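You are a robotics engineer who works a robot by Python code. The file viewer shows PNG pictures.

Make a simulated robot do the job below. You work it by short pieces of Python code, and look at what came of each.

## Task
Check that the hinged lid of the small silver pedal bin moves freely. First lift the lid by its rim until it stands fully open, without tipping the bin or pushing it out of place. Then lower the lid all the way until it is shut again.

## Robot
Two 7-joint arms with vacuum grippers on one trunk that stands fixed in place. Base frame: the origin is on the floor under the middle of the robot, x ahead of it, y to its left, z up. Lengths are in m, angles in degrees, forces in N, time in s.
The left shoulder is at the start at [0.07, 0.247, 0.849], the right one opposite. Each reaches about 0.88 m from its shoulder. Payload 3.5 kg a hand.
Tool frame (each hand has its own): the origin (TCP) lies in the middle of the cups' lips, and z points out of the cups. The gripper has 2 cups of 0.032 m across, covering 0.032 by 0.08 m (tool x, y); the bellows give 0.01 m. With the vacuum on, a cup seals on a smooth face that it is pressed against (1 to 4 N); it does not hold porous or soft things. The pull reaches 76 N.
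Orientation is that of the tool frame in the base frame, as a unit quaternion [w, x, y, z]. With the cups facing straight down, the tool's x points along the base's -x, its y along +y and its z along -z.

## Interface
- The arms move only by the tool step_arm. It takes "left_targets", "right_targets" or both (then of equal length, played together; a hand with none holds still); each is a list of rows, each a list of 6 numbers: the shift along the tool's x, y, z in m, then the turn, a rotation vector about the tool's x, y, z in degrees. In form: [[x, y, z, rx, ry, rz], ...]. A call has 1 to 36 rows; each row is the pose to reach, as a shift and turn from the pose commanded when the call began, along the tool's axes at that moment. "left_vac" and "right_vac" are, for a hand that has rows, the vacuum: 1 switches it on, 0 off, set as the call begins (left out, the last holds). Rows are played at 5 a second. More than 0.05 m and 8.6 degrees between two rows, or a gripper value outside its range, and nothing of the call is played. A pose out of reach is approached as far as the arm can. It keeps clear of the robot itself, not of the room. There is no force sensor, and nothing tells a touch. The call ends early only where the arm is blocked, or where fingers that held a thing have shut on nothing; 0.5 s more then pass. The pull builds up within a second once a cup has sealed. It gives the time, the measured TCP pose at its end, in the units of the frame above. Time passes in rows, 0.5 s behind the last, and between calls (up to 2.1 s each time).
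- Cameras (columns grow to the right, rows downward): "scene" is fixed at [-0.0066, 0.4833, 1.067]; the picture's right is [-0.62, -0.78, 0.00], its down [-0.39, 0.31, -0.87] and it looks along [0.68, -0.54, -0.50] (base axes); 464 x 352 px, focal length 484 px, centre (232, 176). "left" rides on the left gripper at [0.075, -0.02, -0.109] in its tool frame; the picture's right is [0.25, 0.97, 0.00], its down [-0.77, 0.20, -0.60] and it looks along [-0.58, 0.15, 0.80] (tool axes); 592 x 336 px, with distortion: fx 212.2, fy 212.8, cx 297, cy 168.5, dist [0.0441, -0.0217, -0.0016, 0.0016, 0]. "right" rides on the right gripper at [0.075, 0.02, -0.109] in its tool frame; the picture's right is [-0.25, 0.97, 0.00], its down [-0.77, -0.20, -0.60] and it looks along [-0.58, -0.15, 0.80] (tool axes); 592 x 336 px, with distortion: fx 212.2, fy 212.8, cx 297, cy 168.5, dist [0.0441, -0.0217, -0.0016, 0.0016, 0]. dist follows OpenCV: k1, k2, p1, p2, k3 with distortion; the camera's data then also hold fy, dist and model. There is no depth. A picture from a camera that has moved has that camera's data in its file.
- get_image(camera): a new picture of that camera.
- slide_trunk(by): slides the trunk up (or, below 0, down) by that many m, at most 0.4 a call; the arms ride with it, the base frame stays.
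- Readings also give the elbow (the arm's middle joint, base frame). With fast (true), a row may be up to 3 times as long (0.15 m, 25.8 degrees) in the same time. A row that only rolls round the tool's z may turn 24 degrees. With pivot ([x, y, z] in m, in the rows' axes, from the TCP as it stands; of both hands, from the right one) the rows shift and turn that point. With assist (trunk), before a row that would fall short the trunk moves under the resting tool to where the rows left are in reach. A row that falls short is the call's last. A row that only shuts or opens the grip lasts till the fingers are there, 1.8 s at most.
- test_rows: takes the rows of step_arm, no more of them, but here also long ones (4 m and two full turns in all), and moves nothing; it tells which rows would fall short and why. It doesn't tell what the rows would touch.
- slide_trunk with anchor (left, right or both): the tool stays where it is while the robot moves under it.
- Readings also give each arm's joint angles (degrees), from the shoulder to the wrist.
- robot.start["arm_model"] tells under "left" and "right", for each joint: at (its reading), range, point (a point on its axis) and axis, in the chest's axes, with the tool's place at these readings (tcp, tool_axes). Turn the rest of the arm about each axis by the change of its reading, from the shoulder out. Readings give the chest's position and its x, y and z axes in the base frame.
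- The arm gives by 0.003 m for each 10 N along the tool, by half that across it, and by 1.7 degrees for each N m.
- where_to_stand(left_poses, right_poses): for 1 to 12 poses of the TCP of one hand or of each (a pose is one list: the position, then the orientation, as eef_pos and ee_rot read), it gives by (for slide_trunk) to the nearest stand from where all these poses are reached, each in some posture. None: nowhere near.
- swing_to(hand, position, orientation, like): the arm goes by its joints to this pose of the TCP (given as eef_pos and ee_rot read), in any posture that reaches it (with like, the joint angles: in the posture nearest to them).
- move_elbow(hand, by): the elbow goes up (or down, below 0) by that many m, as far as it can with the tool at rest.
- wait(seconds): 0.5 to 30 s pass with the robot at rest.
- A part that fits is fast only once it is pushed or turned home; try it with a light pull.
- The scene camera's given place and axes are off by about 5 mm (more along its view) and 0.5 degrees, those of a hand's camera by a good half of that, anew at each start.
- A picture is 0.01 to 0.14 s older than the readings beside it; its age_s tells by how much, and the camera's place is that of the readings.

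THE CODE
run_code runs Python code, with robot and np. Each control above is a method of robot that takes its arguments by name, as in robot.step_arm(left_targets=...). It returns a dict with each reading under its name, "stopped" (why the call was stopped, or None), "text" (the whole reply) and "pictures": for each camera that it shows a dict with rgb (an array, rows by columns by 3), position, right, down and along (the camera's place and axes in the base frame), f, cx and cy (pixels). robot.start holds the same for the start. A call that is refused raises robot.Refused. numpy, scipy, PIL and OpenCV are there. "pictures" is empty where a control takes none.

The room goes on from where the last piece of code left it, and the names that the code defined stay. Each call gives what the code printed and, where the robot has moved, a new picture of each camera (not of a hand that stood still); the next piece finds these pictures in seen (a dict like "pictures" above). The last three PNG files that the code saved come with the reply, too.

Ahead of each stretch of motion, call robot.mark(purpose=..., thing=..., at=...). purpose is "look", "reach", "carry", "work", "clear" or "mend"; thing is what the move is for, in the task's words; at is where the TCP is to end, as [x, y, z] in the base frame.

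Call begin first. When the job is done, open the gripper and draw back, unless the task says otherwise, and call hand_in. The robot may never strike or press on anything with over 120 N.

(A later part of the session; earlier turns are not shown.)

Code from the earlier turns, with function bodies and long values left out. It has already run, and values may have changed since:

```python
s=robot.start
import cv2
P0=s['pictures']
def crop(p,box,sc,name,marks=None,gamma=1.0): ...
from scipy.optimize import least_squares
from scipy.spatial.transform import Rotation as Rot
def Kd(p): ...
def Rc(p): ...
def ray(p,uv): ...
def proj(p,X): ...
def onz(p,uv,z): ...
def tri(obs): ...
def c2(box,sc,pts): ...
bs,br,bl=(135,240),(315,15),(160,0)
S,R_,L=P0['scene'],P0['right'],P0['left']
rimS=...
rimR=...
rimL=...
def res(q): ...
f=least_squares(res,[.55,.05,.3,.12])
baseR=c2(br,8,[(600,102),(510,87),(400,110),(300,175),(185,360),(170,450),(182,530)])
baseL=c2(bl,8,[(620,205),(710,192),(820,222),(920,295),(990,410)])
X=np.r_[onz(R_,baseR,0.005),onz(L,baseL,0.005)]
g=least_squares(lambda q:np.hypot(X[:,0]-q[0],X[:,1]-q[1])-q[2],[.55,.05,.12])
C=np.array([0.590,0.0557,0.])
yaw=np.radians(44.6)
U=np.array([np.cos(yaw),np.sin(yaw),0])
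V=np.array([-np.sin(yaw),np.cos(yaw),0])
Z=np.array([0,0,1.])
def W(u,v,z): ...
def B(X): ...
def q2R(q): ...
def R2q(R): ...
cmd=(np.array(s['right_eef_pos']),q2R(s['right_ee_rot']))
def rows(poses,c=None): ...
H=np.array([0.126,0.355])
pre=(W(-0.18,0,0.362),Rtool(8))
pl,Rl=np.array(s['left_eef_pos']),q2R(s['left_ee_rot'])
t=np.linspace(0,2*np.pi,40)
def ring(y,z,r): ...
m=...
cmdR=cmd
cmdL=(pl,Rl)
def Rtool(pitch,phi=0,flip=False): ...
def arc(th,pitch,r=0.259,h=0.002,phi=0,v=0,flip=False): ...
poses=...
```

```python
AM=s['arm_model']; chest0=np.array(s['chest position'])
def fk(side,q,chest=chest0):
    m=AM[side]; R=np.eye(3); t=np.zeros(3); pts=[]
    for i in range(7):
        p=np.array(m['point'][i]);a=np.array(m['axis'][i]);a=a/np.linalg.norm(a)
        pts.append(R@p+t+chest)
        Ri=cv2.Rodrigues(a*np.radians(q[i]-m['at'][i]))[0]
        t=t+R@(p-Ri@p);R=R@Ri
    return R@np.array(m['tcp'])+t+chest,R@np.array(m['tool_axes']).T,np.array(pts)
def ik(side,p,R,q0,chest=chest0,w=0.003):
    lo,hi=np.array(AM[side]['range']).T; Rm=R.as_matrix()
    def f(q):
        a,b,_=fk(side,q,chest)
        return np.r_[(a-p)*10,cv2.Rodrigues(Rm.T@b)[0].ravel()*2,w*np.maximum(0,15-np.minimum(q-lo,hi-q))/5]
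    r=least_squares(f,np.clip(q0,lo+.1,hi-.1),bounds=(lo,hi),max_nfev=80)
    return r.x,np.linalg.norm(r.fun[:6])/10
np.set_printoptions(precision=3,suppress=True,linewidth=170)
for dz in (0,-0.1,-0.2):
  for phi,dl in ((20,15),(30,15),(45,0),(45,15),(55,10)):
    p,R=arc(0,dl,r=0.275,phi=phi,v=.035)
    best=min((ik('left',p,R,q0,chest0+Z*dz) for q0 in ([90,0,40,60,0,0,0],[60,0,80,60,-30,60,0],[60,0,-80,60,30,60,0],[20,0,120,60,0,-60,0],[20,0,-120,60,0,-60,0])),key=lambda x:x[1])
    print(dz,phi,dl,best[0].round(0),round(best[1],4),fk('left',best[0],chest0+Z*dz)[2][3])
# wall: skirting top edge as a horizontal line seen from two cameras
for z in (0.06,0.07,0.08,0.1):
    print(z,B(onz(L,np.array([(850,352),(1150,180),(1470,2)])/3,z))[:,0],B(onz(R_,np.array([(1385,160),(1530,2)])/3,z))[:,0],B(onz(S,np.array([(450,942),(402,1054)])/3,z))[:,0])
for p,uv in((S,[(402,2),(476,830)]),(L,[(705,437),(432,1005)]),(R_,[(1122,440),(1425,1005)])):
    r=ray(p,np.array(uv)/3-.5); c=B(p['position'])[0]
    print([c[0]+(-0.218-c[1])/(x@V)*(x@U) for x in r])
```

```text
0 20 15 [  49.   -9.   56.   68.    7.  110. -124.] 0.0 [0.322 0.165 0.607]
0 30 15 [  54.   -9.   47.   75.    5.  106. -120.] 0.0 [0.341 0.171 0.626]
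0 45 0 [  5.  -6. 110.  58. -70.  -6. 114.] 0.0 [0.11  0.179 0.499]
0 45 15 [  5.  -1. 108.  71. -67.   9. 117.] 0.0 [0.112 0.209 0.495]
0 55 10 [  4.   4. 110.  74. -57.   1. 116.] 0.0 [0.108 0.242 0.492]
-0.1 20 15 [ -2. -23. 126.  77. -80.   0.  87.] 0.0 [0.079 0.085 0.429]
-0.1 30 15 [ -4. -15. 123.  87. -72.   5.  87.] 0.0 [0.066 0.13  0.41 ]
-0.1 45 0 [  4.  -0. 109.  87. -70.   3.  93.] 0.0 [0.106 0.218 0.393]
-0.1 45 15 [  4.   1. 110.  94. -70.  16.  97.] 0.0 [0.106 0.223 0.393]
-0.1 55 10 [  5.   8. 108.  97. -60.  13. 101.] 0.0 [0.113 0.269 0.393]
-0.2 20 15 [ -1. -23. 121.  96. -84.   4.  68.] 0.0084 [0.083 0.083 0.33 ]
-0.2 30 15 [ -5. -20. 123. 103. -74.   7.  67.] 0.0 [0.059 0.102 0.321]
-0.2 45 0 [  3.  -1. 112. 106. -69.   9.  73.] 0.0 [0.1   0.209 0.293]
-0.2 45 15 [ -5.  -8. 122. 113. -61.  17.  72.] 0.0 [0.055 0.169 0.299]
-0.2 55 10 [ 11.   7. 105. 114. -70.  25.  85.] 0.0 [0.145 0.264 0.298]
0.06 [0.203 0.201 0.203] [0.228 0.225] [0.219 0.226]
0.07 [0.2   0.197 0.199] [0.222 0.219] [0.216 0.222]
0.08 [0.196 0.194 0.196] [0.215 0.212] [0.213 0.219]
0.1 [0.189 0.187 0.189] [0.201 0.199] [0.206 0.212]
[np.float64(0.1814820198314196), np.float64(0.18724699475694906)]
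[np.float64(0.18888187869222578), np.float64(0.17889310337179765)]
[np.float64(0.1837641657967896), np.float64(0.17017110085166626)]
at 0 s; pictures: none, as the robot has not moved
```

```python
def Rtool(pitch,phi=0,flip=False,dl=0):
    a=np.radians(pitch); z=U*np.cos(a)-Z*np.sin(a); x=V; y=np.cross(z,x)
    R=Rot.from_matrix(np.c_[x,y,z])*Rot.from_euler('y',-phi,degrees=True)*Rot.from_euler('x',dl,degrees=True)
    return R*Rot.from_euler('z',180,degrees=True) if flip else R
def arc(th,dl=0,r=0.260,h=0.002,phi=0,v=0,flip=False):
    a=np.radians(th); return (W(H[0]-r*np.cos(a)+h*np.sin(a),v,H[1]+r*np.sin(a)+h*np.cos(a)),Rtool(th,phi,flip,dl))
def back(P,d): return (P[0]-P[1].apply([0,0,d]),P[1])
print(Rtool(0,30,dl=10).apply([0,0,1]))
for flip in (False,True):
 for dz in (0,0.08):
  for phi in (30,38,45):
    g0=arc(0,10,phi=phi,v=.023,flip=flip)
    ps=[back(g0,.04),g0]+[arc(t,10-t*.2,phi=phi,v=.023,flip=flip) for t in list(range(10,101,10))+list(range(90,-1,-10))]
    ps=[(p+Z*dz,R) for p,R in ps]
    print(flip,dz,phi,robot.test_rows(left_targets=rows(ps,cmdL))['text'][:230])
```

```text
[ 0.953  0.248 -0.174]
False 0 30 left hand would fall short: row 1, 2, 3, 4, 5, 6, 19, 20, 21, 22 (row 1: the arm would meet the robot's body; short by 0.219 m and 52.0 degrees; another posture of the arm reaches the last pose; with assist the robot looks for a p
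False 0 38 left hand would fall short: row 1, 2, 3, 4, 5, 19, 20, 21, 22 (row 1: joint 2, 5 at its end (1 is at the shoulder); short by 0.204 m and 50.0 degrees; another posture of the arm reaches the last pose; with assist the robot looks f
False 0 45 left hand would fall short: row 1, 2, 3, 4, 5, 19, 20, 21, 22 (row 1: the arm would meet the robot's body; short by 0.21 m and 54.0 degrees; another posture of the arm reaches the last pose; with assist the robot looks for a place
False 0.08 30 left hand would fall short: row 1, 2, 3, 4, 5, 6, 19, 20, 21, 22 (row 1: the arm would meet the robot's body; short by 0.174 m and 49.0 degrees; another posture of the arm reaches the last pose; with assist the robot looks for a p
False 0.08 38 left hand would fall short: row 1, 2, 3, 4, 5, 19, 20, 21, 22 (row 1: the arm would meet the robot's body; short by 0.173 m and 50.0 degrees; another posture of the arm reaches the last pose; with assist the robot looks for a plac
False 0.08 45 left hand would fall short: row 1, 2, 3, 4, 5, 19, 20, 21, 22 (row 1: the arm would meet the robot's body; short by 0.178 m and 54.0 degrees; another posture of the arm reaches the last pose; with assist the robot looks for a plac
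True 0 30 left hand would fall short: row 1, 2, 3, 4, 5, 19, 20, 21, 22 (row 1: joint 2, 5 at its end (1 is at the shoulder); short by 0.173 m and 48.0 degrees; another posture of the arm reaches the last pose; with assist the robot looks f
True 0 38 left hand would fall short: row 1, 2, 3, 4, 5, 19, 20, 21, 22 (row 1: joint 2, 5 at its end (1 is at the shoulder); short by 0.159 m and 43.0 degrees; another posture of the arm reaches the last pose; with assist the robot looks f
True 0 45 every row is in reach
True 0.08 30 left hand would fall short: row 1, 2, 3, 4, 5, 6, 19, 20, 21, 22 (row 1: the arm would meet the robot's body; short by 0.151 m and 49.0 degrees; another posture of the arm reaches the last pose; with assist the robot looks for a p
True 0.08 38 left hand would fall short: row 1, 2, 3, 4, 5, 19, 20, 21, 22 (row 1: the arm would meet the robot's body; short by 0.142 m and 44.0 degrees; another posture of the arm reaches the last pose; with assist the robot looks for a plac
True 0.08 45 left hand would fall short: row 1, 2, 3, 4, 5, 19, 20, 21, 22 (row 1: joint 2, 5 at its end (1 is at the shoulder); short by 0.125 m and 39.0 degrees; another posture of the arm reaches the last pose; with assist the robot looks f
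at 0 s; pictures: scene
```

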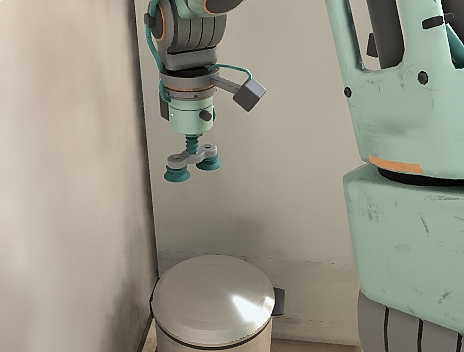

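```python
def ease(n):
    x=np.arange(1,n+1)/n; return 0.35*x+0.65*(1-np.cos(np.pi*x))/2
def lerp(A,Bp,ts):
    rv=(A[1].inv()*Bp[1]).as_rotvec()
    return [(A[0]+(Bp[0]-A[0])*t,A[1]*Rot.from_rotvec(rv*t)) for t in ts]
pre=(W(-0.178,0,0.360),Rtool(4))
app=lerp(cmdR,pre,ease(16))
for thm,dl in ((80,-5),(85,-12),(85,-16),(90,-20),(90,-24),(95,-30),(95,-34),(97,-38),(100,-45)):
    ps=app+[arc(t,np.interp(t,[0,60,thm],[4,-5,dl]),r=.258,h=0) for t in list(np.linspace(0,thm,12))+list(np.linspace(thm,0,8))]
    print(thm,dl,robot.test_rows(right_targets=rows(ps,cmdR))['text'][:150])
q=np.array(s['right_joint angles'])
for P in app[1::2]+[arc(t,np.interp(t,[0,60,90],[4,-5,-24]),r=.258,h=0) for t in range(0,91,10)]:
    q,e=ik('right',P[0],P[1],q); print(q.round(0),round(e,4),B(fk('right',q)[2][3]))
```

```text
80 -5 every row is in reach
85 -12 every row is in reach
85 -16 every row is in reach
90 -20 right hand would fall short: row 28 (row 28: joint 2 at its end (1 is at the shoulder); short by 0.003 m and 0.0 degrees; another posture of the arm r
90 -24 every row is in reach
95 -30 right hand would fall short: row 28, 29 (row 28: joint 2 at its end (1 is at the shoulder); short by 0.005 m and 0.0 degrees; another posture of the a
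95 -34 every row is in reach
97 -38 every row is in reach
100 -45 every row is in reach
[155.  23.  35. 127.  34. -32.   7.] 0.0 [[-0.551 -0.053  1.142]]
[148.  28.  34. 132.  28. -17.  10.] 0.0 [[-0.553 -0.096  1.108]]
[134.  36.  33. 135.  21.   4.   7.] 0.0 [[-0.554 -0.152  1.039]]
[114.  43.  32. 133.   2.  21.  -8.] 0.0 [[-0.558 -0.196  0.937]]
[ 92.  41.  28. 124. -32.  25. -28.] 0.0 [[-0.537 -0.205  0.83 ]]
[ 75.  29.  23. 107. -63.  22. -31.] 0.0 [[-0.482 -0.176  0.737]]
[ 57.  28.  34.  91. -69.  15. -30.] 0.0 [[-0.502 -0.139  0.652]]
[ 45.  26.  46.  78. -69.   7. -28.] 0.0 [[-0.523 -0.103  0.601]]
[ 43.  24.  56.  73. -61.   4. -27.] 0.0 [[-0.512 -0.086  0.588]]
[ 53.  30.  55.  92. -50.  16. -31.] 0.0 [[-0.516 -0.133  0.639]]
[ 62.  33.  56. 104. -36.  28. -27.] 0.0 [[-0.511 -0.162  0.688]]
[ 74.  32.  58. 110. -17.  37. -12.] 0.0 [[-0.486 -0.18   0.746]]
[ 86.  27.  61. 111.   9.  37.  12.] 0.0 [[-0.446 -0.179  0.809]]
[ 92.  21.  67. 105.  30.  28.  28.] 0.0 [[-0.406 -0.162  0.85 ]]
[96. 13. 72. 94. 44. 16. 34.] 0.0 [[-0.364 -0.133  0.876]]
[99.  5. 71. 81. 47.  6. 33.] 0.0 [[-0.329 -0.1    0.893]]
[100.  -5.  68.  65.  49.  -6.  31.] 0.0 [[-0.291 -0.053  0.901]]
[100. -20.  56.  39.  47. -25.  29.] 0.0 [[-0.249  0.024  0.889]]
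at 0 s; pictures: scene
```

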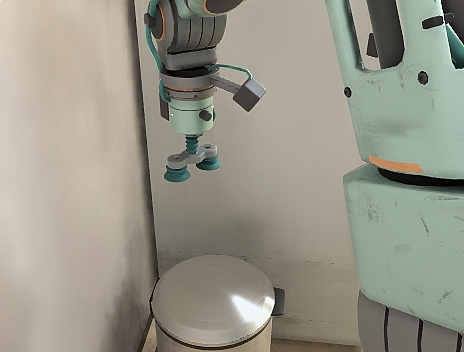

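```python
cc=onz(R_,np.array([(731,204),(762,197)])/3-.5,0);print(cc,B(cc))
def dik(side,q,p,R,bias=0,q0=None):
    lo,hi=np.array(AM[side]['range']).T;Rm=R.as_matrix();q=np.array(q,float)
    def e(q):
        a,b,_=fk(side,q);return np.r_[p-a,cv2.Rodrigues(Rm@b.T)[0].ravel()*.3]
    for it in range(25):
        e0=e(q);J=np.array([(e0-e(q+np.eye(7)[i]*.01))/.01 for i in range(7)]).T
        Ji=np.linalg.pinv(J);d=Ji@e0*.5
        if bias: d+=(np.eye(7)-Ji@J)@(q0-q)*bias
        q=np.clip(q+np.clip(d,-5,5),lo,hi)
    return q
for phi in (0,10):
  g0=arc(0,3,r=.260,h=0,phi=phi,v=.008); pre=back(g0,.04)
  for bias in (0,.05):
    q=np.array(s['right_joint angles']);print(phi,bias)
    for i,P in enumerate(lerp(cmdR,pre,ease(16))+[arc(t,np.interp(t,[0,60,90],[3,-5,-24]),r=.258,h=0,phi=phi,v=.008) for t in range(0,91,5)]):
        q=dik('right',q,*P,bias,np.array(s['right_joint angles']));el=fk('right',q)[2][3]
        if i%3==1: print(i,q.round(0),el,np.linalg.norm(el[:2]-cc[0,:2]).round(3))
  ps=lerp(cmdR,pre,ease(16))+[arc(t,np.interp(t,[0,60,80,90,95],[3,-3,-12,-24,-34]),r=.258,h=0,phi=phi,v=.008) for t in list(np.linspace(0,95,12))+list(np.linspace(90,0,8))]
  print(robot.test_rows(right_targets=rows(ps,cmdR))['text'][:150])
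```

```text
[[ 0.479 -0.408  0.   ]
 [ 0.482 -0.367  0.   ]] [[-0.404 -0.252  0.   ]
 [-0.374 -0.224  0.   ]]
0 0
1 [164.   3.  12. 128.   1. -34.  12.] [ 0.198 -0.259  1.183] 0.319
4 [151.  11.  10. 134.  -5.  -7.  13.] [ 0.268 -0.309  1.141] 0.233
7 [122.  25.  11. 133. -22.  23.  -5.] [ 0.364 -0.39   0.995] 0.116
10 [ 83.  32.  22. 116. -54.  24. -31.] [ 0.375 -0.423  0.781] 0.106
13 [ 57.  25.  32.  89. -72.  16. -29.] [ 0.333 -0.382  0.646] 0.148
16 [ 48.  17.  39.  69. -72.  14. -20.] [ 0.313 -0.332  0.599] 0.182
19 [ 67.  23.  37.  97. -58.  29. -23.] [ 0.369 -0.369  0.692] 0.117
22 [ 85.  23.  40. 110. -28.  40.  -4.] [ 0.402 -0.37   0.794] 0.086
25 [ 99.  17.  49. 110.  11.  33.  30.] [ 0.418 -0.326  0.886] 0.102
28 [107.   6.  56.  96.  31.  11.  44.] [ 0.418 -0.26   0.934] 0.16
31 [107.  -4.  57.  77.  37.  -5.  43.] [ 0.414 -0.197  0.937] 0.221
34 [103. -20.  51.  43.  41. -27.  37.] [ 0.394 -0.1    0.902] 0.319
0 0.05
1 [164.   3.  12. 128.   1. -34.  12.] [ 0.198 -0.258  1.183] 0.319
4 [151.  11.  10. 134.  -5.  -7.  13.] [ 0.268 -0.307  1.141] 0.234
7 [122.  24.  11. 133. -23.  23.  -5.] [ 0.365 -0.386  0.996] 0.116
10 [ 84.  30.  20. 115. -56.  25. -31.] [ 0.379 -0.416  0.784] 0.1
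13 [ 57.  25.  33.  89. -72.  16. -30.] [ 0.332 -0.384  0.646] 0.149
16 [ 48.  18.  41.  69. -71.  13. -21.] [ 0.311 -0.336  0.598] 0.184
19 [ 70.  19.  30.  96. -62.  32. -20.] [ 0.382 -0.349  0.704] 0.114
22 [ 94.  11.  24. 110. -38.  44.   8.] [ 0.424 -0.304  0.842] 0.118
25 [112.   0.  27. 110.  -6.  33.  46.] [ 0.411 -0.233  0.959] 0.188
28 [121.  -9.  30.  97.   6.   7.  62.] [ 0.385 -0.175  1.004] 0.251
31 [119. -15.  32.  79.  11. -12.  63.] [ 0.382 -0.14   0.99 ] 0.285
34 [109. -23.  30.  50.  17. -33.  61.] [ 0.384 -0.092  0.931] 0.33
every row is in reach
10 0
1 [164.   3.  12. 128.   2. -33.  13.] [ 0.196 -0.257  1.184] 0.321
4 [151.  10.  11. 135.  -4.  -4.  15.] [ 0.266 -0.302  1.144] 0.238
7 [121.  23.  12. 135. -22.  31.  -3.] [ 0.37  -0.382  0.991] 0.113
10 [ 78.  31.  25. 118. -60.  34. -38.] [ 0.371 -0.418  0.755] 0.109
13 [ 53.  23.  35.  90. -78.  25. -36.] [ 0.323 -0.367  0.625] 0.161
16 [ 45.  15.  41.  70. -76.  24. -25.] [ 0.303 -0.318  0.586] 0.197
19 [ 62.  21.  40.  98. -65.  39. -32.] [ 0.359 -0.356  0.667] 0.131
22 [ 78.  24.  48. 112. -29.  54. -13.] [ 0.394 -0.37   0.756] 0.093
25 [ 85.  20.  70. 110.  33.  49.  28.] [ 0.414 -0.342  0.81 ] 0.093
28 [93.  8. 78. 94. 57. 29. 38.] [ 0.428 -0.267  0.858] 0.15
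31 [95. -3. 79. 73. 61. 15. 30.] [ 0.425 -0.199  0.876] 0.216
34 [ 96. -22.  73.  34.  62.  -4.  14.] [ 0.389 -0.084  0.871] 0.336
10 0.05
1 [164.   3.  12. 128.   1. -33.  13.] [ 0.196 -0.257  1.184] 0.321
4 [151.   9.  10. 135.  -5.  -4.  15.] [ 0.266 -0.299  1.144] 0.24
7 [121.  22.  11. 135. -23.  31.  -3.] [ 0.371 -0.376  0.994] 0.113
10 [ 79.  29.  22. 118. -63.  35. -37.] [ 0.378 -0.407  0.76 ] 0.101
13 [ 52.  23.  36.  90. -78.  25. -37.] [ 0.32  -0.37   0.624] 0.163
16 [ 45.  16.  43.  70. -75.  23. -26.] [ 0.3   -0.322  0.584] 0.199
19 [ 66.  17.  32.  97. -70.  43. -28.] [ 0.376 -0.332  0.682] 0.128
22 [ 95.   4.  22. 111. -36.  60.  14.] [ 0.429 -0.261  0.85 ] 0.155
25 [114.  -6.  30. 111.  10.  42.  60.] [ 0.405 -0.192  0.966] 0.228
28 [123. -16.  30.  98.  15.  12.  70.] [ 0.368 -0.131  1.012] 0.298
31 [122. -21.  30.  81.  17.  -7.  67.] [ 0.363 -0.103  0.998] 0.327
34 [112. -23.  28.  53.  23. -28.  59.] [ 0.381 -0.093  0.943] 0.33
every row is in reach
at 0 s; pictures: scene
```

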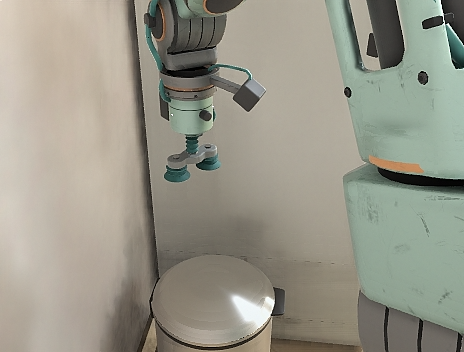

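```python
def Raz(az,pitch,roll):
    a,p=np.radians([az,pitch]);u=np.array([np.cos(a),np.sin(a),0]);x=np.array([-np.sin(a),np.cos(a),0])
    z=u*np.cos(p)-Z*np.sin(p);return Rot.from_matrix(np.c_[x,np.cross(z,x),z])*Rot.from_euler('z',roll,degrees=True)
def approach(pre,phi,az0,n=18):
    r0=(Raz(az0,90,0).inv()*cmdR[1]).as_rotvec(degrees=True)[2];out=[]
    for t in ease(n):
        p=cmdR[0]+(pre[0]-cmdR[0])*np.array([1-(1-t)**2,1-(1-t)**2,t])
        out.append((p,Raz(az0+(44.6-phi-az0)*t**1.5,90+(3-90)*t,r0*(1-t))))
    return out
for phi,az0 in ((10,15),(10,0),(14,10)):
  g0=arc(0,3,r=.260,h=0,phi=phi,v=.010); pre=back(g0,.04)
  for bias in (0,.05):
    q=np.array(s['right_joint angles']);print(phi,az0,bias)
    for i,P in enumerate(approach(pre,phi,az0)+[arc(t,np.interp(t,[0,60,90],[3,-5,-24]),r=.258,h=0,phi=phi,v=.01) for t in range(0,61,5)]):
        q=dik('right',q,*P,bias,np.array(s['right_joint angles']));el=fk('right',q)[2][3]
        if i%3==2 and i>3: print(i,q.round(0),el,np.linalg.norm(el[:2]-cc[1,:2]).round(3))
  ps=approach(pre,phi,az0)+[arc(t,np.interp(t,[0,60,80,90,95],[3,-3,-12,-24,-34]),r=.258,h=0,phi=phi,v=.01) for t in list(np.linspace(0,95,11))+list(np.linspace(90,0,7))]
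  print(robot.test_rows(right_targets=rows(ps,cmdR))['text'][:150])
```

```text
10 15 0
5 [152.  -7.  19. 137.   4.  10.  37.] [ 0.26  -0.194  1.148] 0.28
8 [129. -16.  17. 137.   6.  53.  56.] [ 0.354 -0.137  1.038] 0.262
11 [101. -23.   0. 124.  -4.  87.  71.] [ 0.399 -0.106  0.881] 0.273
14 [ 78. -23.  -3. 103.  24. 103. 103.] [ 0.386 -0.108  0.751] 0.276
17 [ 65. -23.  -8.  87.  31. 108. 117.] [ 0.358 -0.111  0.683] 0.284
20 [ 77. -23.  -3.  95.  46.  96. 129.] [ 0.384 -0.108  0.744] 0.277
23 [ 95. -23.  -3. 113.  44.  82. 137.] [ 0.401 -0.108  0.844] 0.271
26 [116. -22.  13. 113.  -6.  51.  71.] [ 0.378 -0.105  0.967] 0.281
29 [126. -23.  21. 104.   4.  22.  77.] [ 0.35  -0.096  1.016] 0.301
10 15 0.05
5 [153.  -8.  18. 137.   2.  10.  37.] [ 0.258 -0.189  1.148] 0.285
8 [129. -16.  18. 137.   7.  53.  56.] [ 0.355 -0.138  1.038] 0.261
11 [101. -23.  -2. 124. -10.  87.  68.] [ 0.399 -0.107  0.88 ] 0.272
14 [ 78. -23. -13. 104.  -1. 103.  88.] [ 0.388 -0.113  0.75 ] 0.27
17 [ 65. -23. -23.  89.  -5. 108.  94.] [ 0.36  -0.118  0.68 ] 0.277
20 [ 79. -23. -19.  99. -11.  97.  90.] [ 0.39  -0.116  0.753] 0.267
23 [ 96. -23. -13. 110. -46.  77.  53.] [ 0.403 -0.113  0.856] 0.266
26 [108.  -2.  30. 113.   3.  51.  50.] [ 0.418 -0.221  0.933] 0.159
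29 [122. -14.  30. 104.  14.  22.  70.] [ 0.376 -0.144  1.006] 0.246
every row is in reach
10 0 0
5 [154. -12.  21. 137.   7.   8.  44.] [ 0.249 -0.161  1.147] 0.31
8 [129. -23.  25. 136.  28.  49.  79.] [ 0.339 -0.095  1.032] 0.307
11 [ 83.   1.  41. 119.  84.  91. 101.] [ 0.422 -0.231  0.783] 0.148
14 [ 71. -11.  20.  97.  75. 109. 127.] [ 0.391 -0.169  0.708] 0.217
17 [ 61. -16.   6.  80.  68. 114. 141.] [ 0.356 -0.144  0.657] 0.256
20 [ 72. -23.   3.  89.  77.  99. 153.] [ 0.373 -0.105  0.717] 0.283
23 [ 92. -23.  -2. 112.  59.  82. 151.] [ 0.4   -0.108  0.827] 0.271
26 [116. -22.  13. 113.  -6.  51.  72.] [ 0.377 -0.104  0.967] 0.282
29 [126. -23.  21. 104.   4.  22.  77.] [ 0.35  -0.096  1.016] 0.301
10 0 0.05
5 [154. -13.  20. 137.   6.   8.  44.] [ 0.247 -0.155  1.147] 0.316
8 [130. -23.  23. 136.  26.  49.  79.] [ 0.336 -0.095  1.036] 0.308
11 [ 97. -10.  20. 123.  20.  87.  64.] [ 0.421 -0.174  0.864] 0.202
14 [ 78. -23. -11. 104.  -3. 102.  83.] [ 0.389 -0.112  0.752] 0.271
17 [ 65. -23. -23.  89.  -5. 108.  94.] [ 0.36  -0.118  0.68 ] 0.277
20 [ 79. -23. -19.  99. -11.  97.  90.] [ 0.39  -0.116  0.753] 0.267
23 [ 96. -23. -13. 110. -46.  77.  53.] [ 0.403 -0.113  0.856] 0.266
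26 [108.  -2.  30. 113.   3.  51.  50.] [ 0.418 -0.221  0.933] 0.159
29 [122. -14.  30. 104.  14.  22.  70.] [ 0.376 -0.144  1.006] 0.246
right hand would fall short: row 19, 20, 21, 22, 23, 24, 25, 26, 27, 28, 29, 30, 31, 32, 33, 34, 35, 36 (row 19: the arm would meet the robot's body; 
14 10 0
5 [153.  -9.  20. 137.   5.  10.  41.] [ 0.256 -0.18   1.148] 0.293
8 [130. -23.  20. 137.  15.  52.  71.] [ 0.337 -0.097  1.036] 0.306
11 [ 90.  -6.  32. 121.  67.  88.  98.] [ 0.424 -0.194  0.821] 0.182
14 [ 74. -14.  16. 100.  58. 105. 116.] [ 0.394 -0.151  0.726] 0.233
17 [ 64. -18.   5.  84.  51. 110. 126.] [ 0.361 -0.134  0.671] 0.262
20 [ 76. -23.   5.  93.  57.  96. 132.] [ 0.381 -0.104  0.739] 0.282
23 [ 98. -23.   4. 111.  33.  79. 119.] [ 0.399 -0.104  0.863] 0.275
26 [116. -22.  18. 113.   8.  53.  79.] [ 0.378 -0.103  0.964] 0.284
29 [125. -23.  25. 104.  13.  23.  79.] [ 0.35  -0.095  1.013] 0.302
14 10 0.05
5 [153. -10.  19. 137.   4.  10.  41.] [ 0.253 -0.174  1.148] 0.298
8 [130. -23.  20. 137.  15.  52.  71.] [ 0.337 -0.097  1.037] 0.306
11 [100. -18.   8. 123. -10.  86.  52.] [ 0.408 -0.13   0.876] 0.248
14 [ 79. -23.  -8. 104.  -6. 102.  80.] [ 0.389 -0.111  0.754] 0.272
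17 [ 66. -23. -18.  89.  -8. 107.  89.] [ 0.361 -0.115  0.685] 0.278
20 [ 80. -23. -14.  98. -15.  96.  81.] [ 0.391 -0.113  0.759] 0.269
23 [ 97. -22.   0. 110. -36.  76.  47.] [ 0.404 -0.114  0.86 ] 0.264
26 [107.  -3.  34. 113.  14.  54.  58.] [ 0.418 -0.212  0.928] 0.167
29 [123. -18.  30. 104.  19.  24.  75.] [ 0.368 -0.124  1.006] 0.268
right hand would fall short: row 19, 21, 22, 23, 24, 25, 26, 27, 28, 29, 30, 31, 32, 33, 34, 35, 36 (row 19: the arm would meet the robot's body; shor
at 0 s; pictures: scene
```

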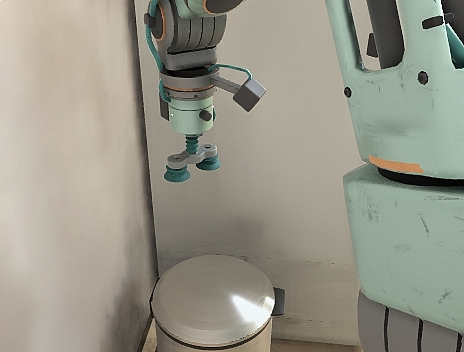

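```python
def approach(pre,phi,az0,n=18,pw=1.5,pit=5):
    r0=(Raz(az0,90,0).inv()*cmdR[1]).as_rotvec(degrees=True)[2];out=[]
    for t in ease(n):
        p=cmdR[0]+(pre[0]-cmdR[0])*np.array([1-(1-t)**pw,1-(1-t)**pw,t])
        out.append((p,Raz(az0+(44.6-phi-az0)*t**1.5,90+(pit-90)*t,r0*(1-t))))
    return out
for phi,az0 in ((8,22),(8,28),(4,25),(4,30)):
  g0=arc(0,5,r=.260,h=0,phi=phi,v=.005); pre=back(g0,.04)
  for bias in (0,.05):
    q=np.array(s['right_joint angles']);print(phi,az0,bias)
    for i,P in enumerate(approach(pre,phi,az0)+[arc(t,np.interp(t,[0,60,90],[5,-5,-24]),r=.258,h=0,phi=phi,v=.005) for t in range(0,61,5)]):
        q=dik('right',q,*P,bias,np.array(s['right_joint angles']));el=fk('right',q)[2][3]
        if i in(8,11,17,22,25): print(i,q.round(0),el,np.linalg.norm(el[:2]-cc[1,:2]).round(3))
  ps=approach(pre,phi,az0)+[arc(t,np.interp(t,[0,60,80,90,95],[5,-3,-12,-24,-34]),r=.258,h=0,phi=phi,v=.005) for t in list(np.linspace(0,95,11))+list(np.linspace(90,0,7))]
  print(robot.test_rows(right_targets=rows(ps,cmdR))['text'][:150])
```

```text
8 22 0
8 [126.  -2.  16. 138.  -4.  51.  34.] [ 0.376 -0.223  1.034] 0.178
11 [ 85.   9.  10. 121. -81.  60. -40.] [ 0.419 -0.298  0.786] 0.092
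17 [ 49.  16.  30.  77. -84.  28. -27.] [ 0.316 -0.33   0.602] 0.169
22 [ 74.  18.  33. 104. -57.  46. -21.] [ 0.393 -0.343  0.727] 0.091
25 [ 90.  20.  45. 113.  -8.  52.  12.] [ 0.414 -0.346  0.825] 0.071
8 22 0.05
8 [126.  -3.  15. 138.  -4.  51.  34.] [ 0.376 -0.219  1.035] 0.181
11 [ 81.  20.  22. 121. -71.  56. -46.] [ 0.401 -0.357  0.765] 0.081
17 [ 46.  21.  40.  79. -78.  21. -30.] [ 0.298 -0.354  0.593] 0.184
22 [ 77.  14.  26. 104. -61.  49. -17.] [ 0.404 -0.32   0.742] 0.09
25 [103.   3.  26. 113. -15.  53.  33.] [ 0.425 -0.252  0.899] 0.128
every row is in reach
8 28 0
8 [125.   3.  15. 137.  -8.  49.  25.] [ 0.381 -0.257  1.027] 0.149
11 [ 83.  19.  19. 121. -70.  55. -41.] [ 0.406 -0.35   0.778] 0.077
17 [ 49.  16.  30.  77. -84.  28. -27.] [ 0.316 -0.33   0.602] 0.169
22 [ 74.  18.  32. 104. -57.  46. -21.] [ 0.393 -0.343  0.727] 0.091
25 [ 90.  20.  45. 113.  -8.  52.  12.] [ 0.414 -0.345  0.825] 0.071
8 28 0.05
8 [125.   2.  15. 137.  -9.  49.  25.] [ 0.38  -0.252  1.029] 0.153
11 [ 82.  21.  21. 121. -68.  54. -42.] [ 0.401 -0.362  0.773] 0.081
17 [ 46.  21.  40.  79. -78.  21. -30.] [ 0.298 -0.353  0.594] 0.184
22 [ 77.  14.  26. 104. -61.  49. -17.] [ 0.404 -0.32   0.742] 0.09
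25 [103.   3.  26. 113. -15.  53.  33.] [ 0.425 -0.252  0.899] 0.128
every row is in reach
4 25 0
8 [125.   3.  15. 137.  -8.  49.  25.] [ 0.38  -0.255  1.028] 0.151
11 [ 84.  20.  19. 121. -67.  53. -40.] [ 0.405 -0.356  0.783] 0.077
17 [ 52.  15.  25.  76. -84.  26. -23.] [ 0.326 -0.328  0.611] 0.16
22 [ 78.  16.  27. 103. -57.  43. -15.] [ 0.403 -0.333  0.747] 0.085
25 [ 96.  15.  36. 112. -15.  47.  17.] [ 0.42  -0.322  0.858] 0.075
4 25 0.05
8 [125.   2.  15. 137.  -9.  49.  25.] [ 0.38  -0.251  1.029] 0.154
11 [ 83.  21.  21. 121. -65.  52. -41.] [ 0.401 -0.367  0.778] 0.081
17 [ 47.  22.  39.  78. -76.  17. -28.] [ 0.304 -0.36   0.601] 0.178
22 [ 78.  16.  26. 103. -57.  43. -14.] [ 0.404 -0.33   0.748] 0.086
25 [102.   5.  25. 112. -21.  48.  27.] [ 0.425 -0.266  0.896] 0.115
every row is in reach
4 30 0
8 [124.   6.  15. 137. -11.  47.  19.] [ 0.382 -0.278  1.023] 0.133
11 [ 84.  22.  21. 121. -63.  50. -38.] [ 0.4   -0.371  0.783] 0.082
17 [ 51.  17.  28.  76. -83.  25. -24.] [ 0.323 -0.334  0.61 ] 0.162
22 [ 76.  18.  29. 104. -56.  42. -16.] [ 0.399 -0.342  0.741] 0.086
25 [ 94.  17.  38. 112. -13.  46.  15.] [ 0.418 -0.332  0.85 ] 0.072
4 30 0.05
8 [124.   6.  14. 137. -12.  47.  19.] [ 0.382 -0.273  1.024] 0.137
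11 [ 84.  22.  21. 121. -63.  50. -38.] [ 0.4   -0.371  0.783] 0.082
17 [ 48.  22.  39.  78. -76.  17. -28.] [ 0.304 -0.36   0.602] 0.178
22 [ 78.  16.  26. 103. -57.  43. -14.] [ 0.404 -0.33   0.748] 0.086
25 [102.   5.  25. 112. -21.  48.  27.] [ 0.425 -0.266  0.896] 0.115
every row is in reach
at 0 s; pictures: scene
```

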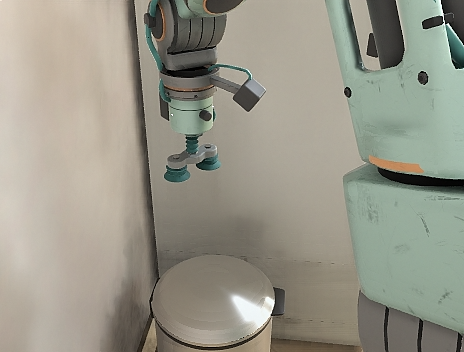

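```python
def clear(pts):
    X=np.r_[np.linspace(pts[1],pts[3],8),np.linspace(pts[3],pts[5],8)];b=B(X)
    return np.hypot(np.maximum(0,-0.398-b[:,0]),np.maximum(0,b[:,1]+0.22)).min()
def ikj3(P,j3,q0):
    Rm=P[1].as_matrix()
    def f(q):
        a,b,_=fk('right',q);return np.r_[(a-P[0])*10,cv2.Rodrigues(Rm.T@b)[0].ravel()*2,(q[2]-j3)*.05]
    return least_squares(f,q0).x
qs=np.array(s['right_joint angles'])
for phi in (0,):
  g0=arc(0,4,r=.260,h=0,phi=phi); pre=back(g0,.04); qq=np.array([43,24,56,73,-61,4,-27.])
  for j3 in (50,70,85,100,115,130):
    qq=ikj3(pre,j3,qq);q=qq.copy();cl=[];Q=[]
    for t in list(range(0,91,5))+list(range(85,-1,-5)):
        q=dik('right',q,*arc(t,np.interp(t,[0,60,90],[4,-5,-24]),r=.258,h=0,phi=phi));cl.append(clear(fk('right',q)[2]));Q.append(q)
    sw=[fk('right',qs+(qq-qs)*t) for t in np.linspace(0,1,11)]
    print(j3,qq.round(0),'clear',np.min(cl).round(3),'swing',min(clear(x[2]) for x in sw).round(3));print(np.array(Q)[[6,12,18,36]].round(0))
    print(B(np.array([x[0] for x in sw])).T)
```

```text
50 [ 44.  27.  50.  78. -67.   5. -29.] clear 0.055 swing 0.066
[[ 76.  31.  54. 110. -18.  37. -10.]
 [ 99.  12.  68.  94.  41.  15.  36.]
 [ 99. -20.  61.  36.  51. -23.  25.]
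 [ 44.  23.  54.  72. -62.   5. -26.]]
[[-0.288 -0.233 -0.186 -0.146 -0.113 -0.087 -0.07  -0.066 -0.079 -0.114 -0.174]
 [-0.05  -0.021  0.014  0.049  0.076  0.09   0.09   0.075  0.052  0.025 -0.   ]
 [ 0.777  0.727  0.684  0.649  0.621  0.595  0.565  0.527  0.479  0.421  0.358]]
70 [ 34.  32.  70.  81. -53.  -4. -37.] clear 0.06 swing 0.061
[[ 62.  36.  75. 111.  -8.  36. -20.]
 [ 86.  15.  86.  92.  54.  22.  26.]
 [ 93. -22.  77.  25.  62. -12.   8.]
 [ 34.  27.  75.  76. -48.  -5. -37.]]
[[-0.288 -0.234 -0.191 -0.153 -0.121 -0.093 -0.072 -0.063 -0.073 -0.109 -0.174]
 [-0.05  -0.01   0.038  0.084  0.119  0.135  0.131  0.109  0.074  0.035  0.   ]
 [ 0.777  0.722  0.679  0.648  0.627  0.61   0.587  0.552  0.5    0.433  0.358]]
85 [ 26.  34.  85.  83. -43. -10. -44.] clear 0.071 swing 0.063
[[ 51.  38.  90. 111.  -1.  35. -27.]
 [ 77.  15.  99.  91.  63.  28.  20.]
 [ 91. -23.  86.  17.  66.  -6.  -2.]
 [ 26.  29.  90.  78. -38. -10. -45.]]
[[-0.288 -0.235 -0.194 -0.159 -0.127 -0.098 -0.073 -0.06  -0.068 -0.104 -0.174]
 [-0.05  -0.002  0.056  0.11   0.15   0.168  0.162  0.133  0.09   0.042  0.   ]
 [ 0.777  0.718  0.674  0.647  0.633  0.623  0.606  0.572  0.517  0.442  0.358]]
100 [ 18.  34. 100.  85. -32. -13. -51.] clear 0.087 swing 0.068
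[[  40.   37.  104.  111.    6.   36.  -33.]
 [  69.   13.  112.   89.   70.   34.   14.]
 [  91.  -23.  102.    2.   68.    5.  -18.]
 [  47.  -13.  144.    2.   84.  -87. -172.]]
[[-0.288 -0.236 -0.197 -0.164 -0.133 -0.101 -0.073 -0.056 -0.061 -0.098 -0.174]
 [-0.05   0.006  0.073  0.136  0.182  0.201  0.191  0.155  0.103  0.048  0.   ]
 [ 0.777  0.714  0.669  0.646  0.639  0.637  0.626  0.594  0.535  0.453  0.358]]
115 [ 10.  32. 115.  86. -20. -16. -59.] clear 0.109 swing 0.073
[[ 30.  33. 118. 110.  13.  36. -40.]
 [ 62.  10. 123.  88.  77.  41.   9.]
 [ 87. -23. 123.   9.  67.  27. -25.]
 [ 12.  26. 119.  80. -15. -16. -61.]]
[[-0.288 -0.237 -0.199 -0.169 -0.138 -0.105 -0.072 -0.05  -0.052 -0.09  -0.174]
 [-0.05   0.013  0.09   0.162  0.214  0.234  0.22   0.176  0.115  0.052  0.   ]
 [ 0.777  0.71   0.664  0.645  0.646  0.654  0.65   0.62   0.556  0.464  0.358]]
130 [  3.  28. 130.  86.  -7. -17. -68.] clear 0.131 swing 0.082
[[ 21.  28. 132. 110.  20.  37. -47.]
 [ 56.   6. 134.  86.  83.  48.   4.]
 [ 84. -22. 132.  14.  66.  36. -27.]
 [  8.  24. 126.  81.  -8. -17. -66.]]
[[-0.288 -0.237 -0.202 -0.173 -0.143 -0.108 -0.071 -0.043 -0.041 -0.081 -0.174]
 [-0.05   0.02   0.106  0.188  0.246  0.268  0.249  0.197  0.126  0.055  0.   ]
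 [ 0.777  0.706  0.659  0.644  0.654  0.672  0.677  0.649  0.581  0.477  0.358]]
at 0 s; pictures: none, as the robot has not moved
```

```python
def ikj(P,j,val,q0):
    Rm=P[1].as_matrix()
    def f(q):
        a,b,_=fk('right',q);return np.r_[(a-P[0])*10,cv2.Rodrigues(Rm.T@b)[0].ravel()*2,(q[j]-val)*.05]
    return least_squares(f,q0).x
for dz in (0,.06):
 for phi,d0,v in ((12,12,.01),(12,18,.01),(16,12,.015),(16,18,.015)):
  g0=arc(0,d0,r=.260,h=0,phi=phi,v=v); pre=(g0[0]-.035*U-Z*dz,g0[1])
  for j5 in (0,-30):
    qq=ikj(pre,4,j5,np.array([65,-20,-10,85,0,90,80.]));q=qq.copy();cl=[];Q=[]
    for t in list(range(0,91,5))+list(range(85,-1,-5)):
        P=arc(t,np.interp(t,[0,60,90],[d0,-3,-24]),r=.258,h=0,phi=phi,v=v)
        q=dik('right',q,P[0]-Z*dz,P[1]);cl.append(clear(fk('right',q)[2]));Q.append(q)
    print(dz,phi,d0,j5,qq.round(0),'clear',np.min(cl).round(3),'maxstep',np.abs(np.diff(Q[:14],axis=0)).max().round(0),'J2',np.array(Q)[0:19:3,1].round(0),'J5',np.array(Q)[0:19:3,4].round(0))
```

```text
0 12 12 0 [ 70. -30. -18.  93.   0.  98.  97.] clear 0.154 maxstep 19.0 J2 [-23. -23. -20. -18. -21. -23. -23.] J5 [ 3.  5. -8. 10. 14. 18. 32.]
0 12 12 -30 [ 68. -33. -29.  92. -30.  99.  77.] clear 0.145 maxstep 15.0 J2 [-23. -23. -10.  -9. -13. -19. -23.] J5 [-29. -36. -10.  18.  25.  27.  34.]
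0 12 18 0 [ 74. -32. -17.  97.   0.  93.  99.] clear 0.152 maxstep 15.0 J2 [-23. -23. -16. -16. -19. -23. -23.] J5 [ -1. -22.  -3.  12.  17.  19.  32.]
0 12 18 -30 [ 71. -34. -27.  96. -30.  93.  77.] clear 0.14 maxstep 14.0 J2 [-23. -23.  -6.  -7. -11. -18. -23.] J5 [-33. -40.  -2.  21.  27.  29.  35.]
0 16 12 0 [ 72. -27. -11.  94.  -0.  98.  92.] clear 0.155 maxstep 9.0 J2 [-23. -23. -18. -17. -19. -23. -23.] J5 [ 1.  3. 12. 23. 26. 27. 40.]
0 16 12 -30 [ 69. -30. -22.  92. -30.  99.  72.] clear 0.104 maxstep 17.0 J2 [-23. -23.   1.   4.  -3. -11. -23.] J5 [-30. -29.   4.  41.  51.  52.  53.]
0 16 18 0 [ 75. -28. -10.  97.  -0.  92.  93.] clear 0.154 maxstep 8.0 J2 [-23. -23. -14. -14. -16. -22. -23.] J5 [-1. -4. 15. 26. 30. 30. 41.]
0 16 18 -30 [ 73. -30. -19.  96. -30.  93.  71.] clear 0.106 maxstep 16.0 J2 [-23. -18.   3.   3.  -4. -12. -23.] J5 [-30. -25.  13.  42.  50.  51.  53.]
0.06 12 12 0 [ 60. -27. -22.  79.  -0.  94.  96.] clear 0.15 maxstep 12.0 J2 [-23. -23. -19. -16. -20. -23. -23.] J5 [ -2. -16. -12.  10.  18.  21.  34.]
0.06 12 12 -30 [ 59. -27. -29.  77. -30.  93.  73.] clear 0.141 maxstep 13.0 J2 [-23. -23. -12.  -7. -12. -18. -23.] J5 [-30. -41. -16.  16.  27.  30.  37.]
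0.06 12 18 0 [ 63. -29. -21.  83.   0.  88.  97.] clear 0.149 maxstep 11.0 J2 [-23. -23. -17. -16. -20. -23. -23.] J5 [ -4. -25.  -7.  12.  18.  21.  34.]
0.06 12 18 -30 [ 62. -27. -26.  82. -30.  88.  72.] clear 0.147 maxstep 10.0 J2 [-23. -23. -13. -11. -15. -21. -23.] J5 [-30. -32.  -8.  15.  23.  26.  35.]
0.06 16 12 0 [ 61. -25. -15.  80.  -0.  94.  92.] clear 0.15 maxstep 9.0 J2 [-23. -23. -18. -15. -18. -23. -23.] J5 [-1. -5.  5. 23. 29. 30. 42.]
0.06 16 12 -30 [ 60. -25. -22.  78. -30.  93.  68.] clear 0.122 maxstep 13.0 J2 [-23. -22.  -7.  -0.  -6. -14. -23.] J5 [-28. -27.  -5.  31.  44.  46.  49.]
0.06 16 18 0 [ 65. -26. -14.  84.  -0.  88.  92.] clear 0.15 maxstep 8.0 J2 [-23. -23. -17. -15. -18. -23. -23.] J5 [-2. -6.  9. 23. 29. 30. 42.]
0.06 16 18 -30 [ 64. -24. -19.  82. -30.  88.  67.] clear 0.131 maxstep 11.0 J2 [-22. -19.  -6.  -3.  -8. -15. -23.] J5 [-27. -21.   3.  31.  41.  43.  47.]
at 0 s; pictures: none, as the robot has not moved
```

```python
for dz in (0,.06,.10,.14):
 for phi,v in ((0,0),(10,.01)):
  g0=arc(0,8,r=.260,h=0,phi=phi,v=v); pre=(g0[0]-.035*U-Z*dz,g0[1])
  q=qs.copy();ca=[]
  for P in lerp(cmdR,pre,ease(16)):
      q=dik('right',q,*P);ca.append(clear(fk('right',q)[2]))
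  qq=q.copy();cl=[];Q=[]
  for t in list(range(0,81,5)):
        P=arc(t,np.interp(t,[0,40,80,90],[8,-5,-15,-24]),r=.258,h=0,phi=phi,v=v)
        q=dik('right',q,P[0]-Z*dz,P[1]);cl.append(clear(fk('right',q)[2]));Q.append(q)
  print(dz,phi,qq.round(0),'app',np.min(ca).round(3),'clear',np.min(cl).round(3),np.argmin(cl)*5,'J2',np.array(Q)[0:19:2,1].round(0),'J5',np.array(Q)[0:19:2,4].round(0))
crop(R_,(200,40,300,120),10,'a.png')
```

```text
0 0 [ 52.  21.  34.  78. -73.  17. -22.] app 0.078 clear 0.055 35 J2 [ 18.  22.  23.  23.  20.  15.   8.   0. -10.] J5 [-68. -61. -49. -30.  -7.  12.  24.  32.  38.]
0 10 [ 49.  18.  35.  80. -79.  28. -29.] app 0.074 clear 0.058 40 J2 [ 15.  19.  21.  23.  23.  18.  10.   2. -10.] J5 [-74. -68. -57. -33.   6.  37.  51.  58.  63.]
0.06 0 [ 43.  16.  36.  59. -71.  14. -13.] app 0.071 clear 0.061 40 J2 [ 13.  18.  20.  21.  19.  15.   9.   1. -10.] J5 [-67. -61. -51. -35. -14.   8.  22.  32.  39.]
0.06 10 [ 41.  14.  36.  60. -76.  26. -18.] app 0.065 clear 0.067 45 J2 [ 10.  15.  18.  20.  21.  18.  11.   2. -10.] J5 [-71. -66. -57. -39.  -8.  25.  45.  55.  61.]
0.1 0 [ 34.  12.  39.  39. -70.   9.  -4.] app 0.066 clear 0.071 40 J2 [  7.  14.  17.  18.  17.  14.   8.  -0. -11.] J5 [-65. -61. -52. -38. -18.   3.  19.  30.  38.]
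0.1 10 [ 33.   9.  37.  43. -72.  22.  -8.] app 0.062 clear 0.076 45 J2 [  5.  12.  15.  17.  19.  17.  11.   2. -11.] J5 [-67. -65. -56. -41. -15.  16.  38.  51.  58.]
0.14 0 [ 19.   3.  86.  16. -54. -34. -19.] app 0.062 clear 0.22 0 J2 [-1. 87. 87. 87. 87. 87. 87. 87. 87.] J5 [-39. -84. -84. -84. -84. -84. -84. -84. -84.]
0.14 10 [ 22.  -1.  13.   4. -60.  36.  28.] app 0.059 clear 0.098 45 J2 [ -5.   3.   5.   7.  10.  10.   5.  -2. -14.] J5 [-47. -64. -58. -44. -20.   7.  28.  41.  49.]
at 0 s; pictures: a.png
```

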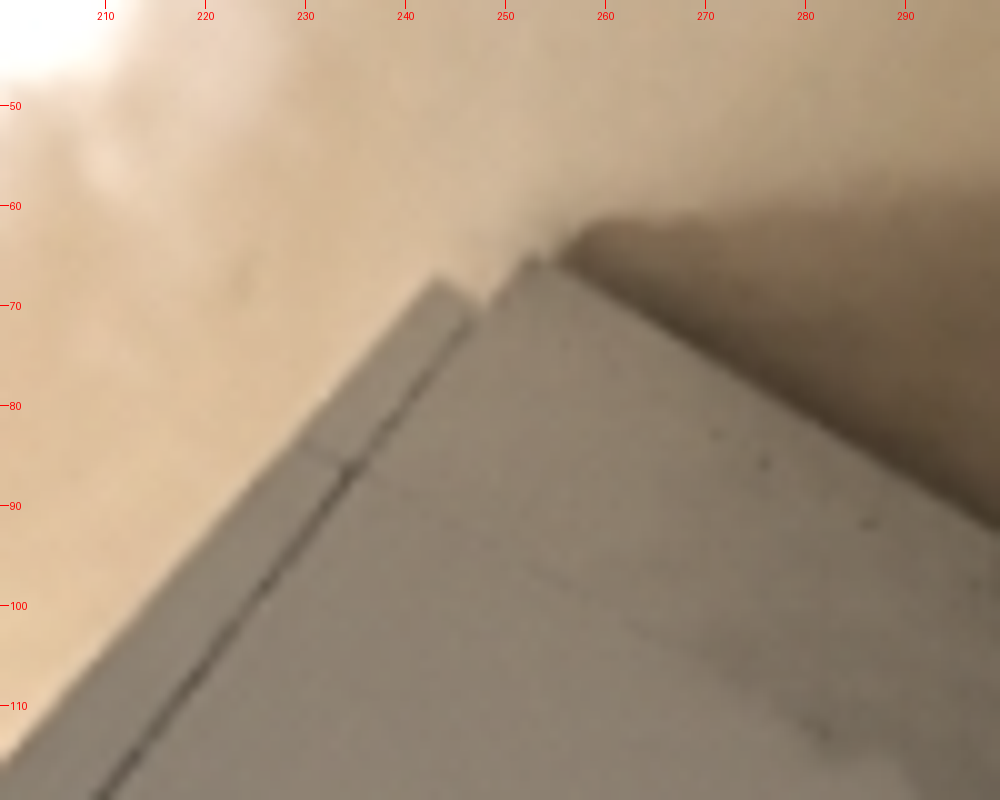

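```python
mR=AM['right'];PT=np.array(mR['point']);AX=np.array(mR['axis']);AX/=np.linalg.norm(AX,axis=1)[:,None];LO,HI=np.array(mR['range']).T
def fkj(q):
    R=np.eye(3);t=np.zeros(3);pts=np.zeros((7,3));ax=np.zeros((7,3))
    for i in range(7):
        pts[i]=R@PT[i]+t+chest0;ax[i]=R@AX[i]
        Ri=cv2.Rodrigues(AX[i]*np.radians(q[i]-mR['at'][i]))[0];t=t+R@(PT[i]-Ri@PT[i]);R=R@Ri
    p=R@np.array(mR['tcp'])+t+chest0
    return p,R@np.array(mR['tool_axes']).T,pts,np.r_[np.cross(ax,p-pts).T,ax.T*.3]*np.pi/180
def dk(q,P,bias=0,q0=qs,n=8):
    Rm=P[1].as_matrix()
    for it in range(n):
        a,b,pts,J=fkj(q);e=np.r_[P[0]-a,cv2.Rodrigues(Rm@b.T)[0].ravel()*.3];Ji=np.linalg.pinv(J)
        d=Ji@e/max(1,n-2-it)
        if bias and it<n-2: d+=(np.eye(7)-Ji@J)@(q0-q)*bias
        q=np.clip(q+np.clip(d,-8,8),LO,HI)
    return q,pts
def approach(pre,phi,pit,k,n=20):
    az0,a,b,c,e,pw=k
    r0=(Raz(az0,90,0).inv()*cmdR[1]).as_rotvec(degrees=True)[2];out=[]
    for t in ease(n):
        p=cmdR[0]+(pre[0]-cmdR[0])*np.array([1-(1-t)**pw,1-(1-t)**pw,1-(1-t)**e])
        out.append((p,Raz(az0+(44.6-phi-az0)*t**b,90+(pit-90)*t**a,r0*(1-t)**c)))
    return out
g0=arc(0,8,r=.260,h=0,phi=10,v=.01); pre=(g0[0]-.04*U,g0[1])
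rng=np.random.default_rng(0);out=[]
for i in range(60):
    k=rng.uniform([0,1,1,1,1,1],[30,2.2,3,2,1.8,2]);r=[]
    for bias,q0 in ((0,qs),(.1,qs),(.03,(LO+HI)/2)):
        q=qs.copy();cl=[];Q=[q]
        for P in approach(pre,10,8,k):
            q,pts=dk(q,P,bias,q0);cl.append(clear(pts));Q.append(q)
        r.append((min(cl),np.abs(np.diff(Q,axis=0)).max(),q[4],q[5]))
    out.append((k,np.array(r)))
out=[o for o in out if o[1][:,3].max()<60]
out.sort(key=lambda o:-(o[1][:2,0].min()-.001*o[1][:,1].max()))
for k,r in out[:6]: print(k.round(2),r.ravel())
```

```text
[26.9   1.7   1.08  1.71  1.46  1.83] [  0.139  23.694 -84.     39.087   0.102  24.055 -78.382  26.479   0.057  25.667 -75.986  23.941]
[29.82  1.94  1.97  1.42  1.7   1.09] [  0.122  22.207 -84.     38.066   0.098  21.019 -78.462  26.565   0.057  23.396 -75.689  23.636]
[25.72  1.04  2.46  1.18  1.69  1.54] [  0.13   24.525 -84.     35.576   0.102  25.223 -77.833  25.886   0.055  28.155 -74.723  22.655]
[29.35  1.71  1.64  1.19  1.54  1.2 ] [  0.118  22.743 -84.     36.953   0.097  22.286 -78.283  26.371   0.056  23.017 -75.116  23.051]
[20.65  1.47  1.27  1.72  1.42  1.31] [  0.139  26.646 -84.     37.672   0.1    25.556 -78.165  26.244   0.055  29.362 -75.62   23.565]
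[28.77  1.44  2.11  1.59  1.68  1.15] [  0.114  21.44  -84.     36.25    0.092  21.317 -78.094  26.167   0.057  23.605 -74.742  22.674]
at 0 s; pictures: none, as the robot has not moved
```

```python
k=(28,1.7,1.4,1.4,1.55,1.4)
app=approach(pre,10,8,k,n=24)
sim={}
for name,(bias,q0) in dict(mn=(0,qs),home=(.1,qs),mid=(.03,(LO+HI)/2)).items():
    q=qs.copy();sim[name]=[]
    for P in app:
        q,pts=dk(q,P,bias,q0);sim[name].append((q,clear(pts)))
prev=cmdR
for i,P in enumerate(app):
    print(i,B(P[0])[0],np.linalg.norm(P[0]-prev[0]).round(3),np.degrees((prev[1].inv()*P[1]).magnitude()).round(1),sim['mn'][i][0].round(0),[round(float(sim[n][i][1]),3) for n in sim]);prev=P
ps=app+[arc(t,np.interp(t,[0,60,80,90,95],[8,-3,-12,-24,-34]),r=.258,h=0,phi=10,v=.01) for t in np.linspace(0,95,12)]
print(robot.test_rows(right_targets=rows(ps,cmdR))['text'][:150])
```

```text
0 [-0.285 -0.049  0.765] 0.012 1.5 [166.  -0.  13. 125.   3. -41.  12.] [0.171, 0.171, 0.171]
1 [-0.281 -0.047  0.751] 0.015 1.9 [164.  -1.  13. 126.   3. -38.  14.] [0.174, 0.174, 0.174]
2 [-0.277 -0.044  0.733] 0.019 2.4 [162.  -1.  14. 127.   4. -34.  17.] [0.176, 0.176, 0.176]
3 [-0.272 -0.042  0.712] 0.022 2.8 [159.  -2.  14. 127.   4. -30.  20.] [0.18, 0.18, 0.18]
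4 [-0.266 -0.039  0.689] 0.024 3.2 [155.  -2.  15. 128.   4. -25.  24.] [0.184, 0.184, 0.184]
5 [-0.26  -0.035  0.663] 0.026 3.7 [151.  -3.  15. 128.   4. -19.  28.] [0.189, 0.189, 0.185]
6 [-0.253 -0.032  0.637] 0.028 4.1 [147.  -4.  16. 129.   4. -12.  32.] [0.194, 0.194, 0.171]
7 [-0.246 -0.028  0.609] 0.029 4.5 [142.  -5.  16. 129.   4.  -4.  36.] [0.2, 0.2, 0.151]
8 [-0.239 -0.024  0.581] 0.029 4.9 [137.  -5.  16. 129.   4.   4.  40.] [0.207, 0.207, 0.133]
9 [-0.231 -0.02   0.553] 0.029 5.2 [132.  -6.  16. 129.   4.  12.  43.] [0.203, 0.205, 0.117]
10 [-0.224 -0.016  0.525] 0.029 5.6 [126.  -6.  16. 128.   3.  21.  46.] [0.19, 0.191, 0.102]
11 [-0.217 -0.013  0.499] 0.027 5.8 [120.  -6.  15. 127.   2.  30.  47.] [0.176, 0.175, 0.088]
12 [-0.21  -0.009  0.474] 0.026 6.1 [114.  -5.  15. 125.  -0.  39.  47.] [0.161, 0.156, 0.073]
13 [-0.204 -0.006  0.452] 0.024 6.2 [108.  -3.  14. 123.  -5.  47.  43.] [0.145, 0.135, 0.059]
14 [-0.198 -0.003  0.431] 0.021 6.3 [101.  -1.  12. 120. -15.  54.  35.] [0.131, 0.114, 0.056]
15 [-0.193 -0.     0.413] 0.019 6.2 [ 94.  -2.   8. 116. -32.  59.  25.] [0.129, 0.105, 0.062]
16 [-0.188  0.002  0.398] 0.016 6.1 [ 88.  -4.   1. 111. -52.  63.  15.] [0.141, 0.105, 0.073]
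17 [-0.185  0.004  0.385] 0.014 5.9 [ 81.  -7.  -4. 105. -70.  65.   5.] [0.156, 0.101, 0.087]
18 [-0.181  0.006  0.375] 0.011 5.5 [ 74.  -7.  -7.  98. -83.  66.  -4.] [0.166, 0.097, 0.104]
19 [-0.179  0.008  0.367] 0.008 5.0 [ 68.  -3.  -3.  92. -84.  62. -13.] [0.161, 0.107, 0.12]
20 [-0.177  0.009  0.362] 0.006 4.5 [ 63.   3.   4.  87. -84.  55. -18.] [0.15, 0.122, 0.135]
21 [-0.175  0.009  0.358] 0.004 3.9 [ 59.   7.  12.  83. -84.  48. -22.] [0.143, 0.136, 0.148]
22 [-0.174  0.01   0.356] 0.002 3.2 [ 55.  10.  18.  80. -84.  42. -24.] [0.143, 0.149, 0.159]
23 [-0.174  0.01   0.355] 0.001 2.4 [ 52.  12.  23.  78. -84.  37. -25.] [0.147, 0.158, 0.167]
every row is in reach
at 0 s; pictures: scene
```

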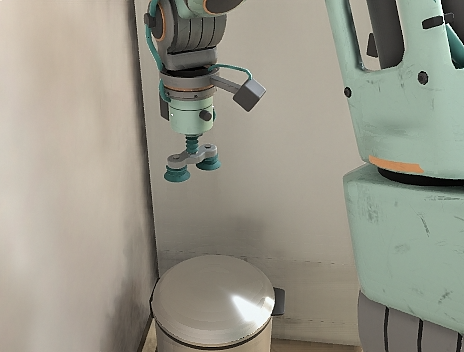

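```python
cur=cmdR; hist=[]
def go(ps,**kw):
    global cur
    r=robot.step_arm(right_targets=rows(ps,cur),**kw)
    cur=ps[-1]; hist.append(r); print(r['text']); print('stopped',r['stopped'])
    print('err',np.array(r['right_eef_pos'])-cur[0],(cur[1].inv()*q2R(r['right_ee_rot'])).as_rotvec(degrees=True),'elbow',B(r['right_elbow']),clear(fkj(np.array(r['right_joint angles']))[2]))
    return r
robot.mark(purpose='reach',thing='rim of the pedal bin lid',at=[float(x) for x in app[-1][0]])
r=go(app[:12])
for n in sim: print(n,sim[n][11][0].round(0))
```

```text
clock: 2.9
left_eef_pos: [0.4499, 0.1851, 0.7567]
left_ee_rot: [0.0, 0.0, 1.0, 0.0]
left_joint angles: [161.0, 1.0, 12.9, 120.7, 6.7, -40.8, 7.6]
left_elbow: [0.2145, 0.246, 1.1726]
right_eef_pos: [0.4439, -0.1072, 0.5009]
right_ee_rot: [0.144, 0.301, 0.929, 0.163]
right_joint angles: [120.2, -5.7, 15.5, 126.7, 2.5, 30.0, 47.2]
right_elbow: [0.3912, -0.2033, 1.0002]
right joints allow a turn about the tool's z of: [130.0, -120.0]
trunk travel left (down, up): [-0.345, 0.495]
chest position: [0.0003, 0.0007, 0.8484]
chest axes: [[1.0, 0.0, 0.0], [0.0, 1.0, 0.0], [0.0, 0.0, 1.0]]
stopped None
err [-0.    -0.001  0.002] [ 0.101  0.085 -0.092] elbow [[-0.323 -0.045  1.   ]] 0.17548187930564696
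mn [120.  -6.  15. 127.   2.  30.  47.]
home [120.  -6.  16. 127.   3.  30.  47.]
mid [112.  13.  34. 126.  26.  31.  40.]
at 3 s; pictures: scene, right
```

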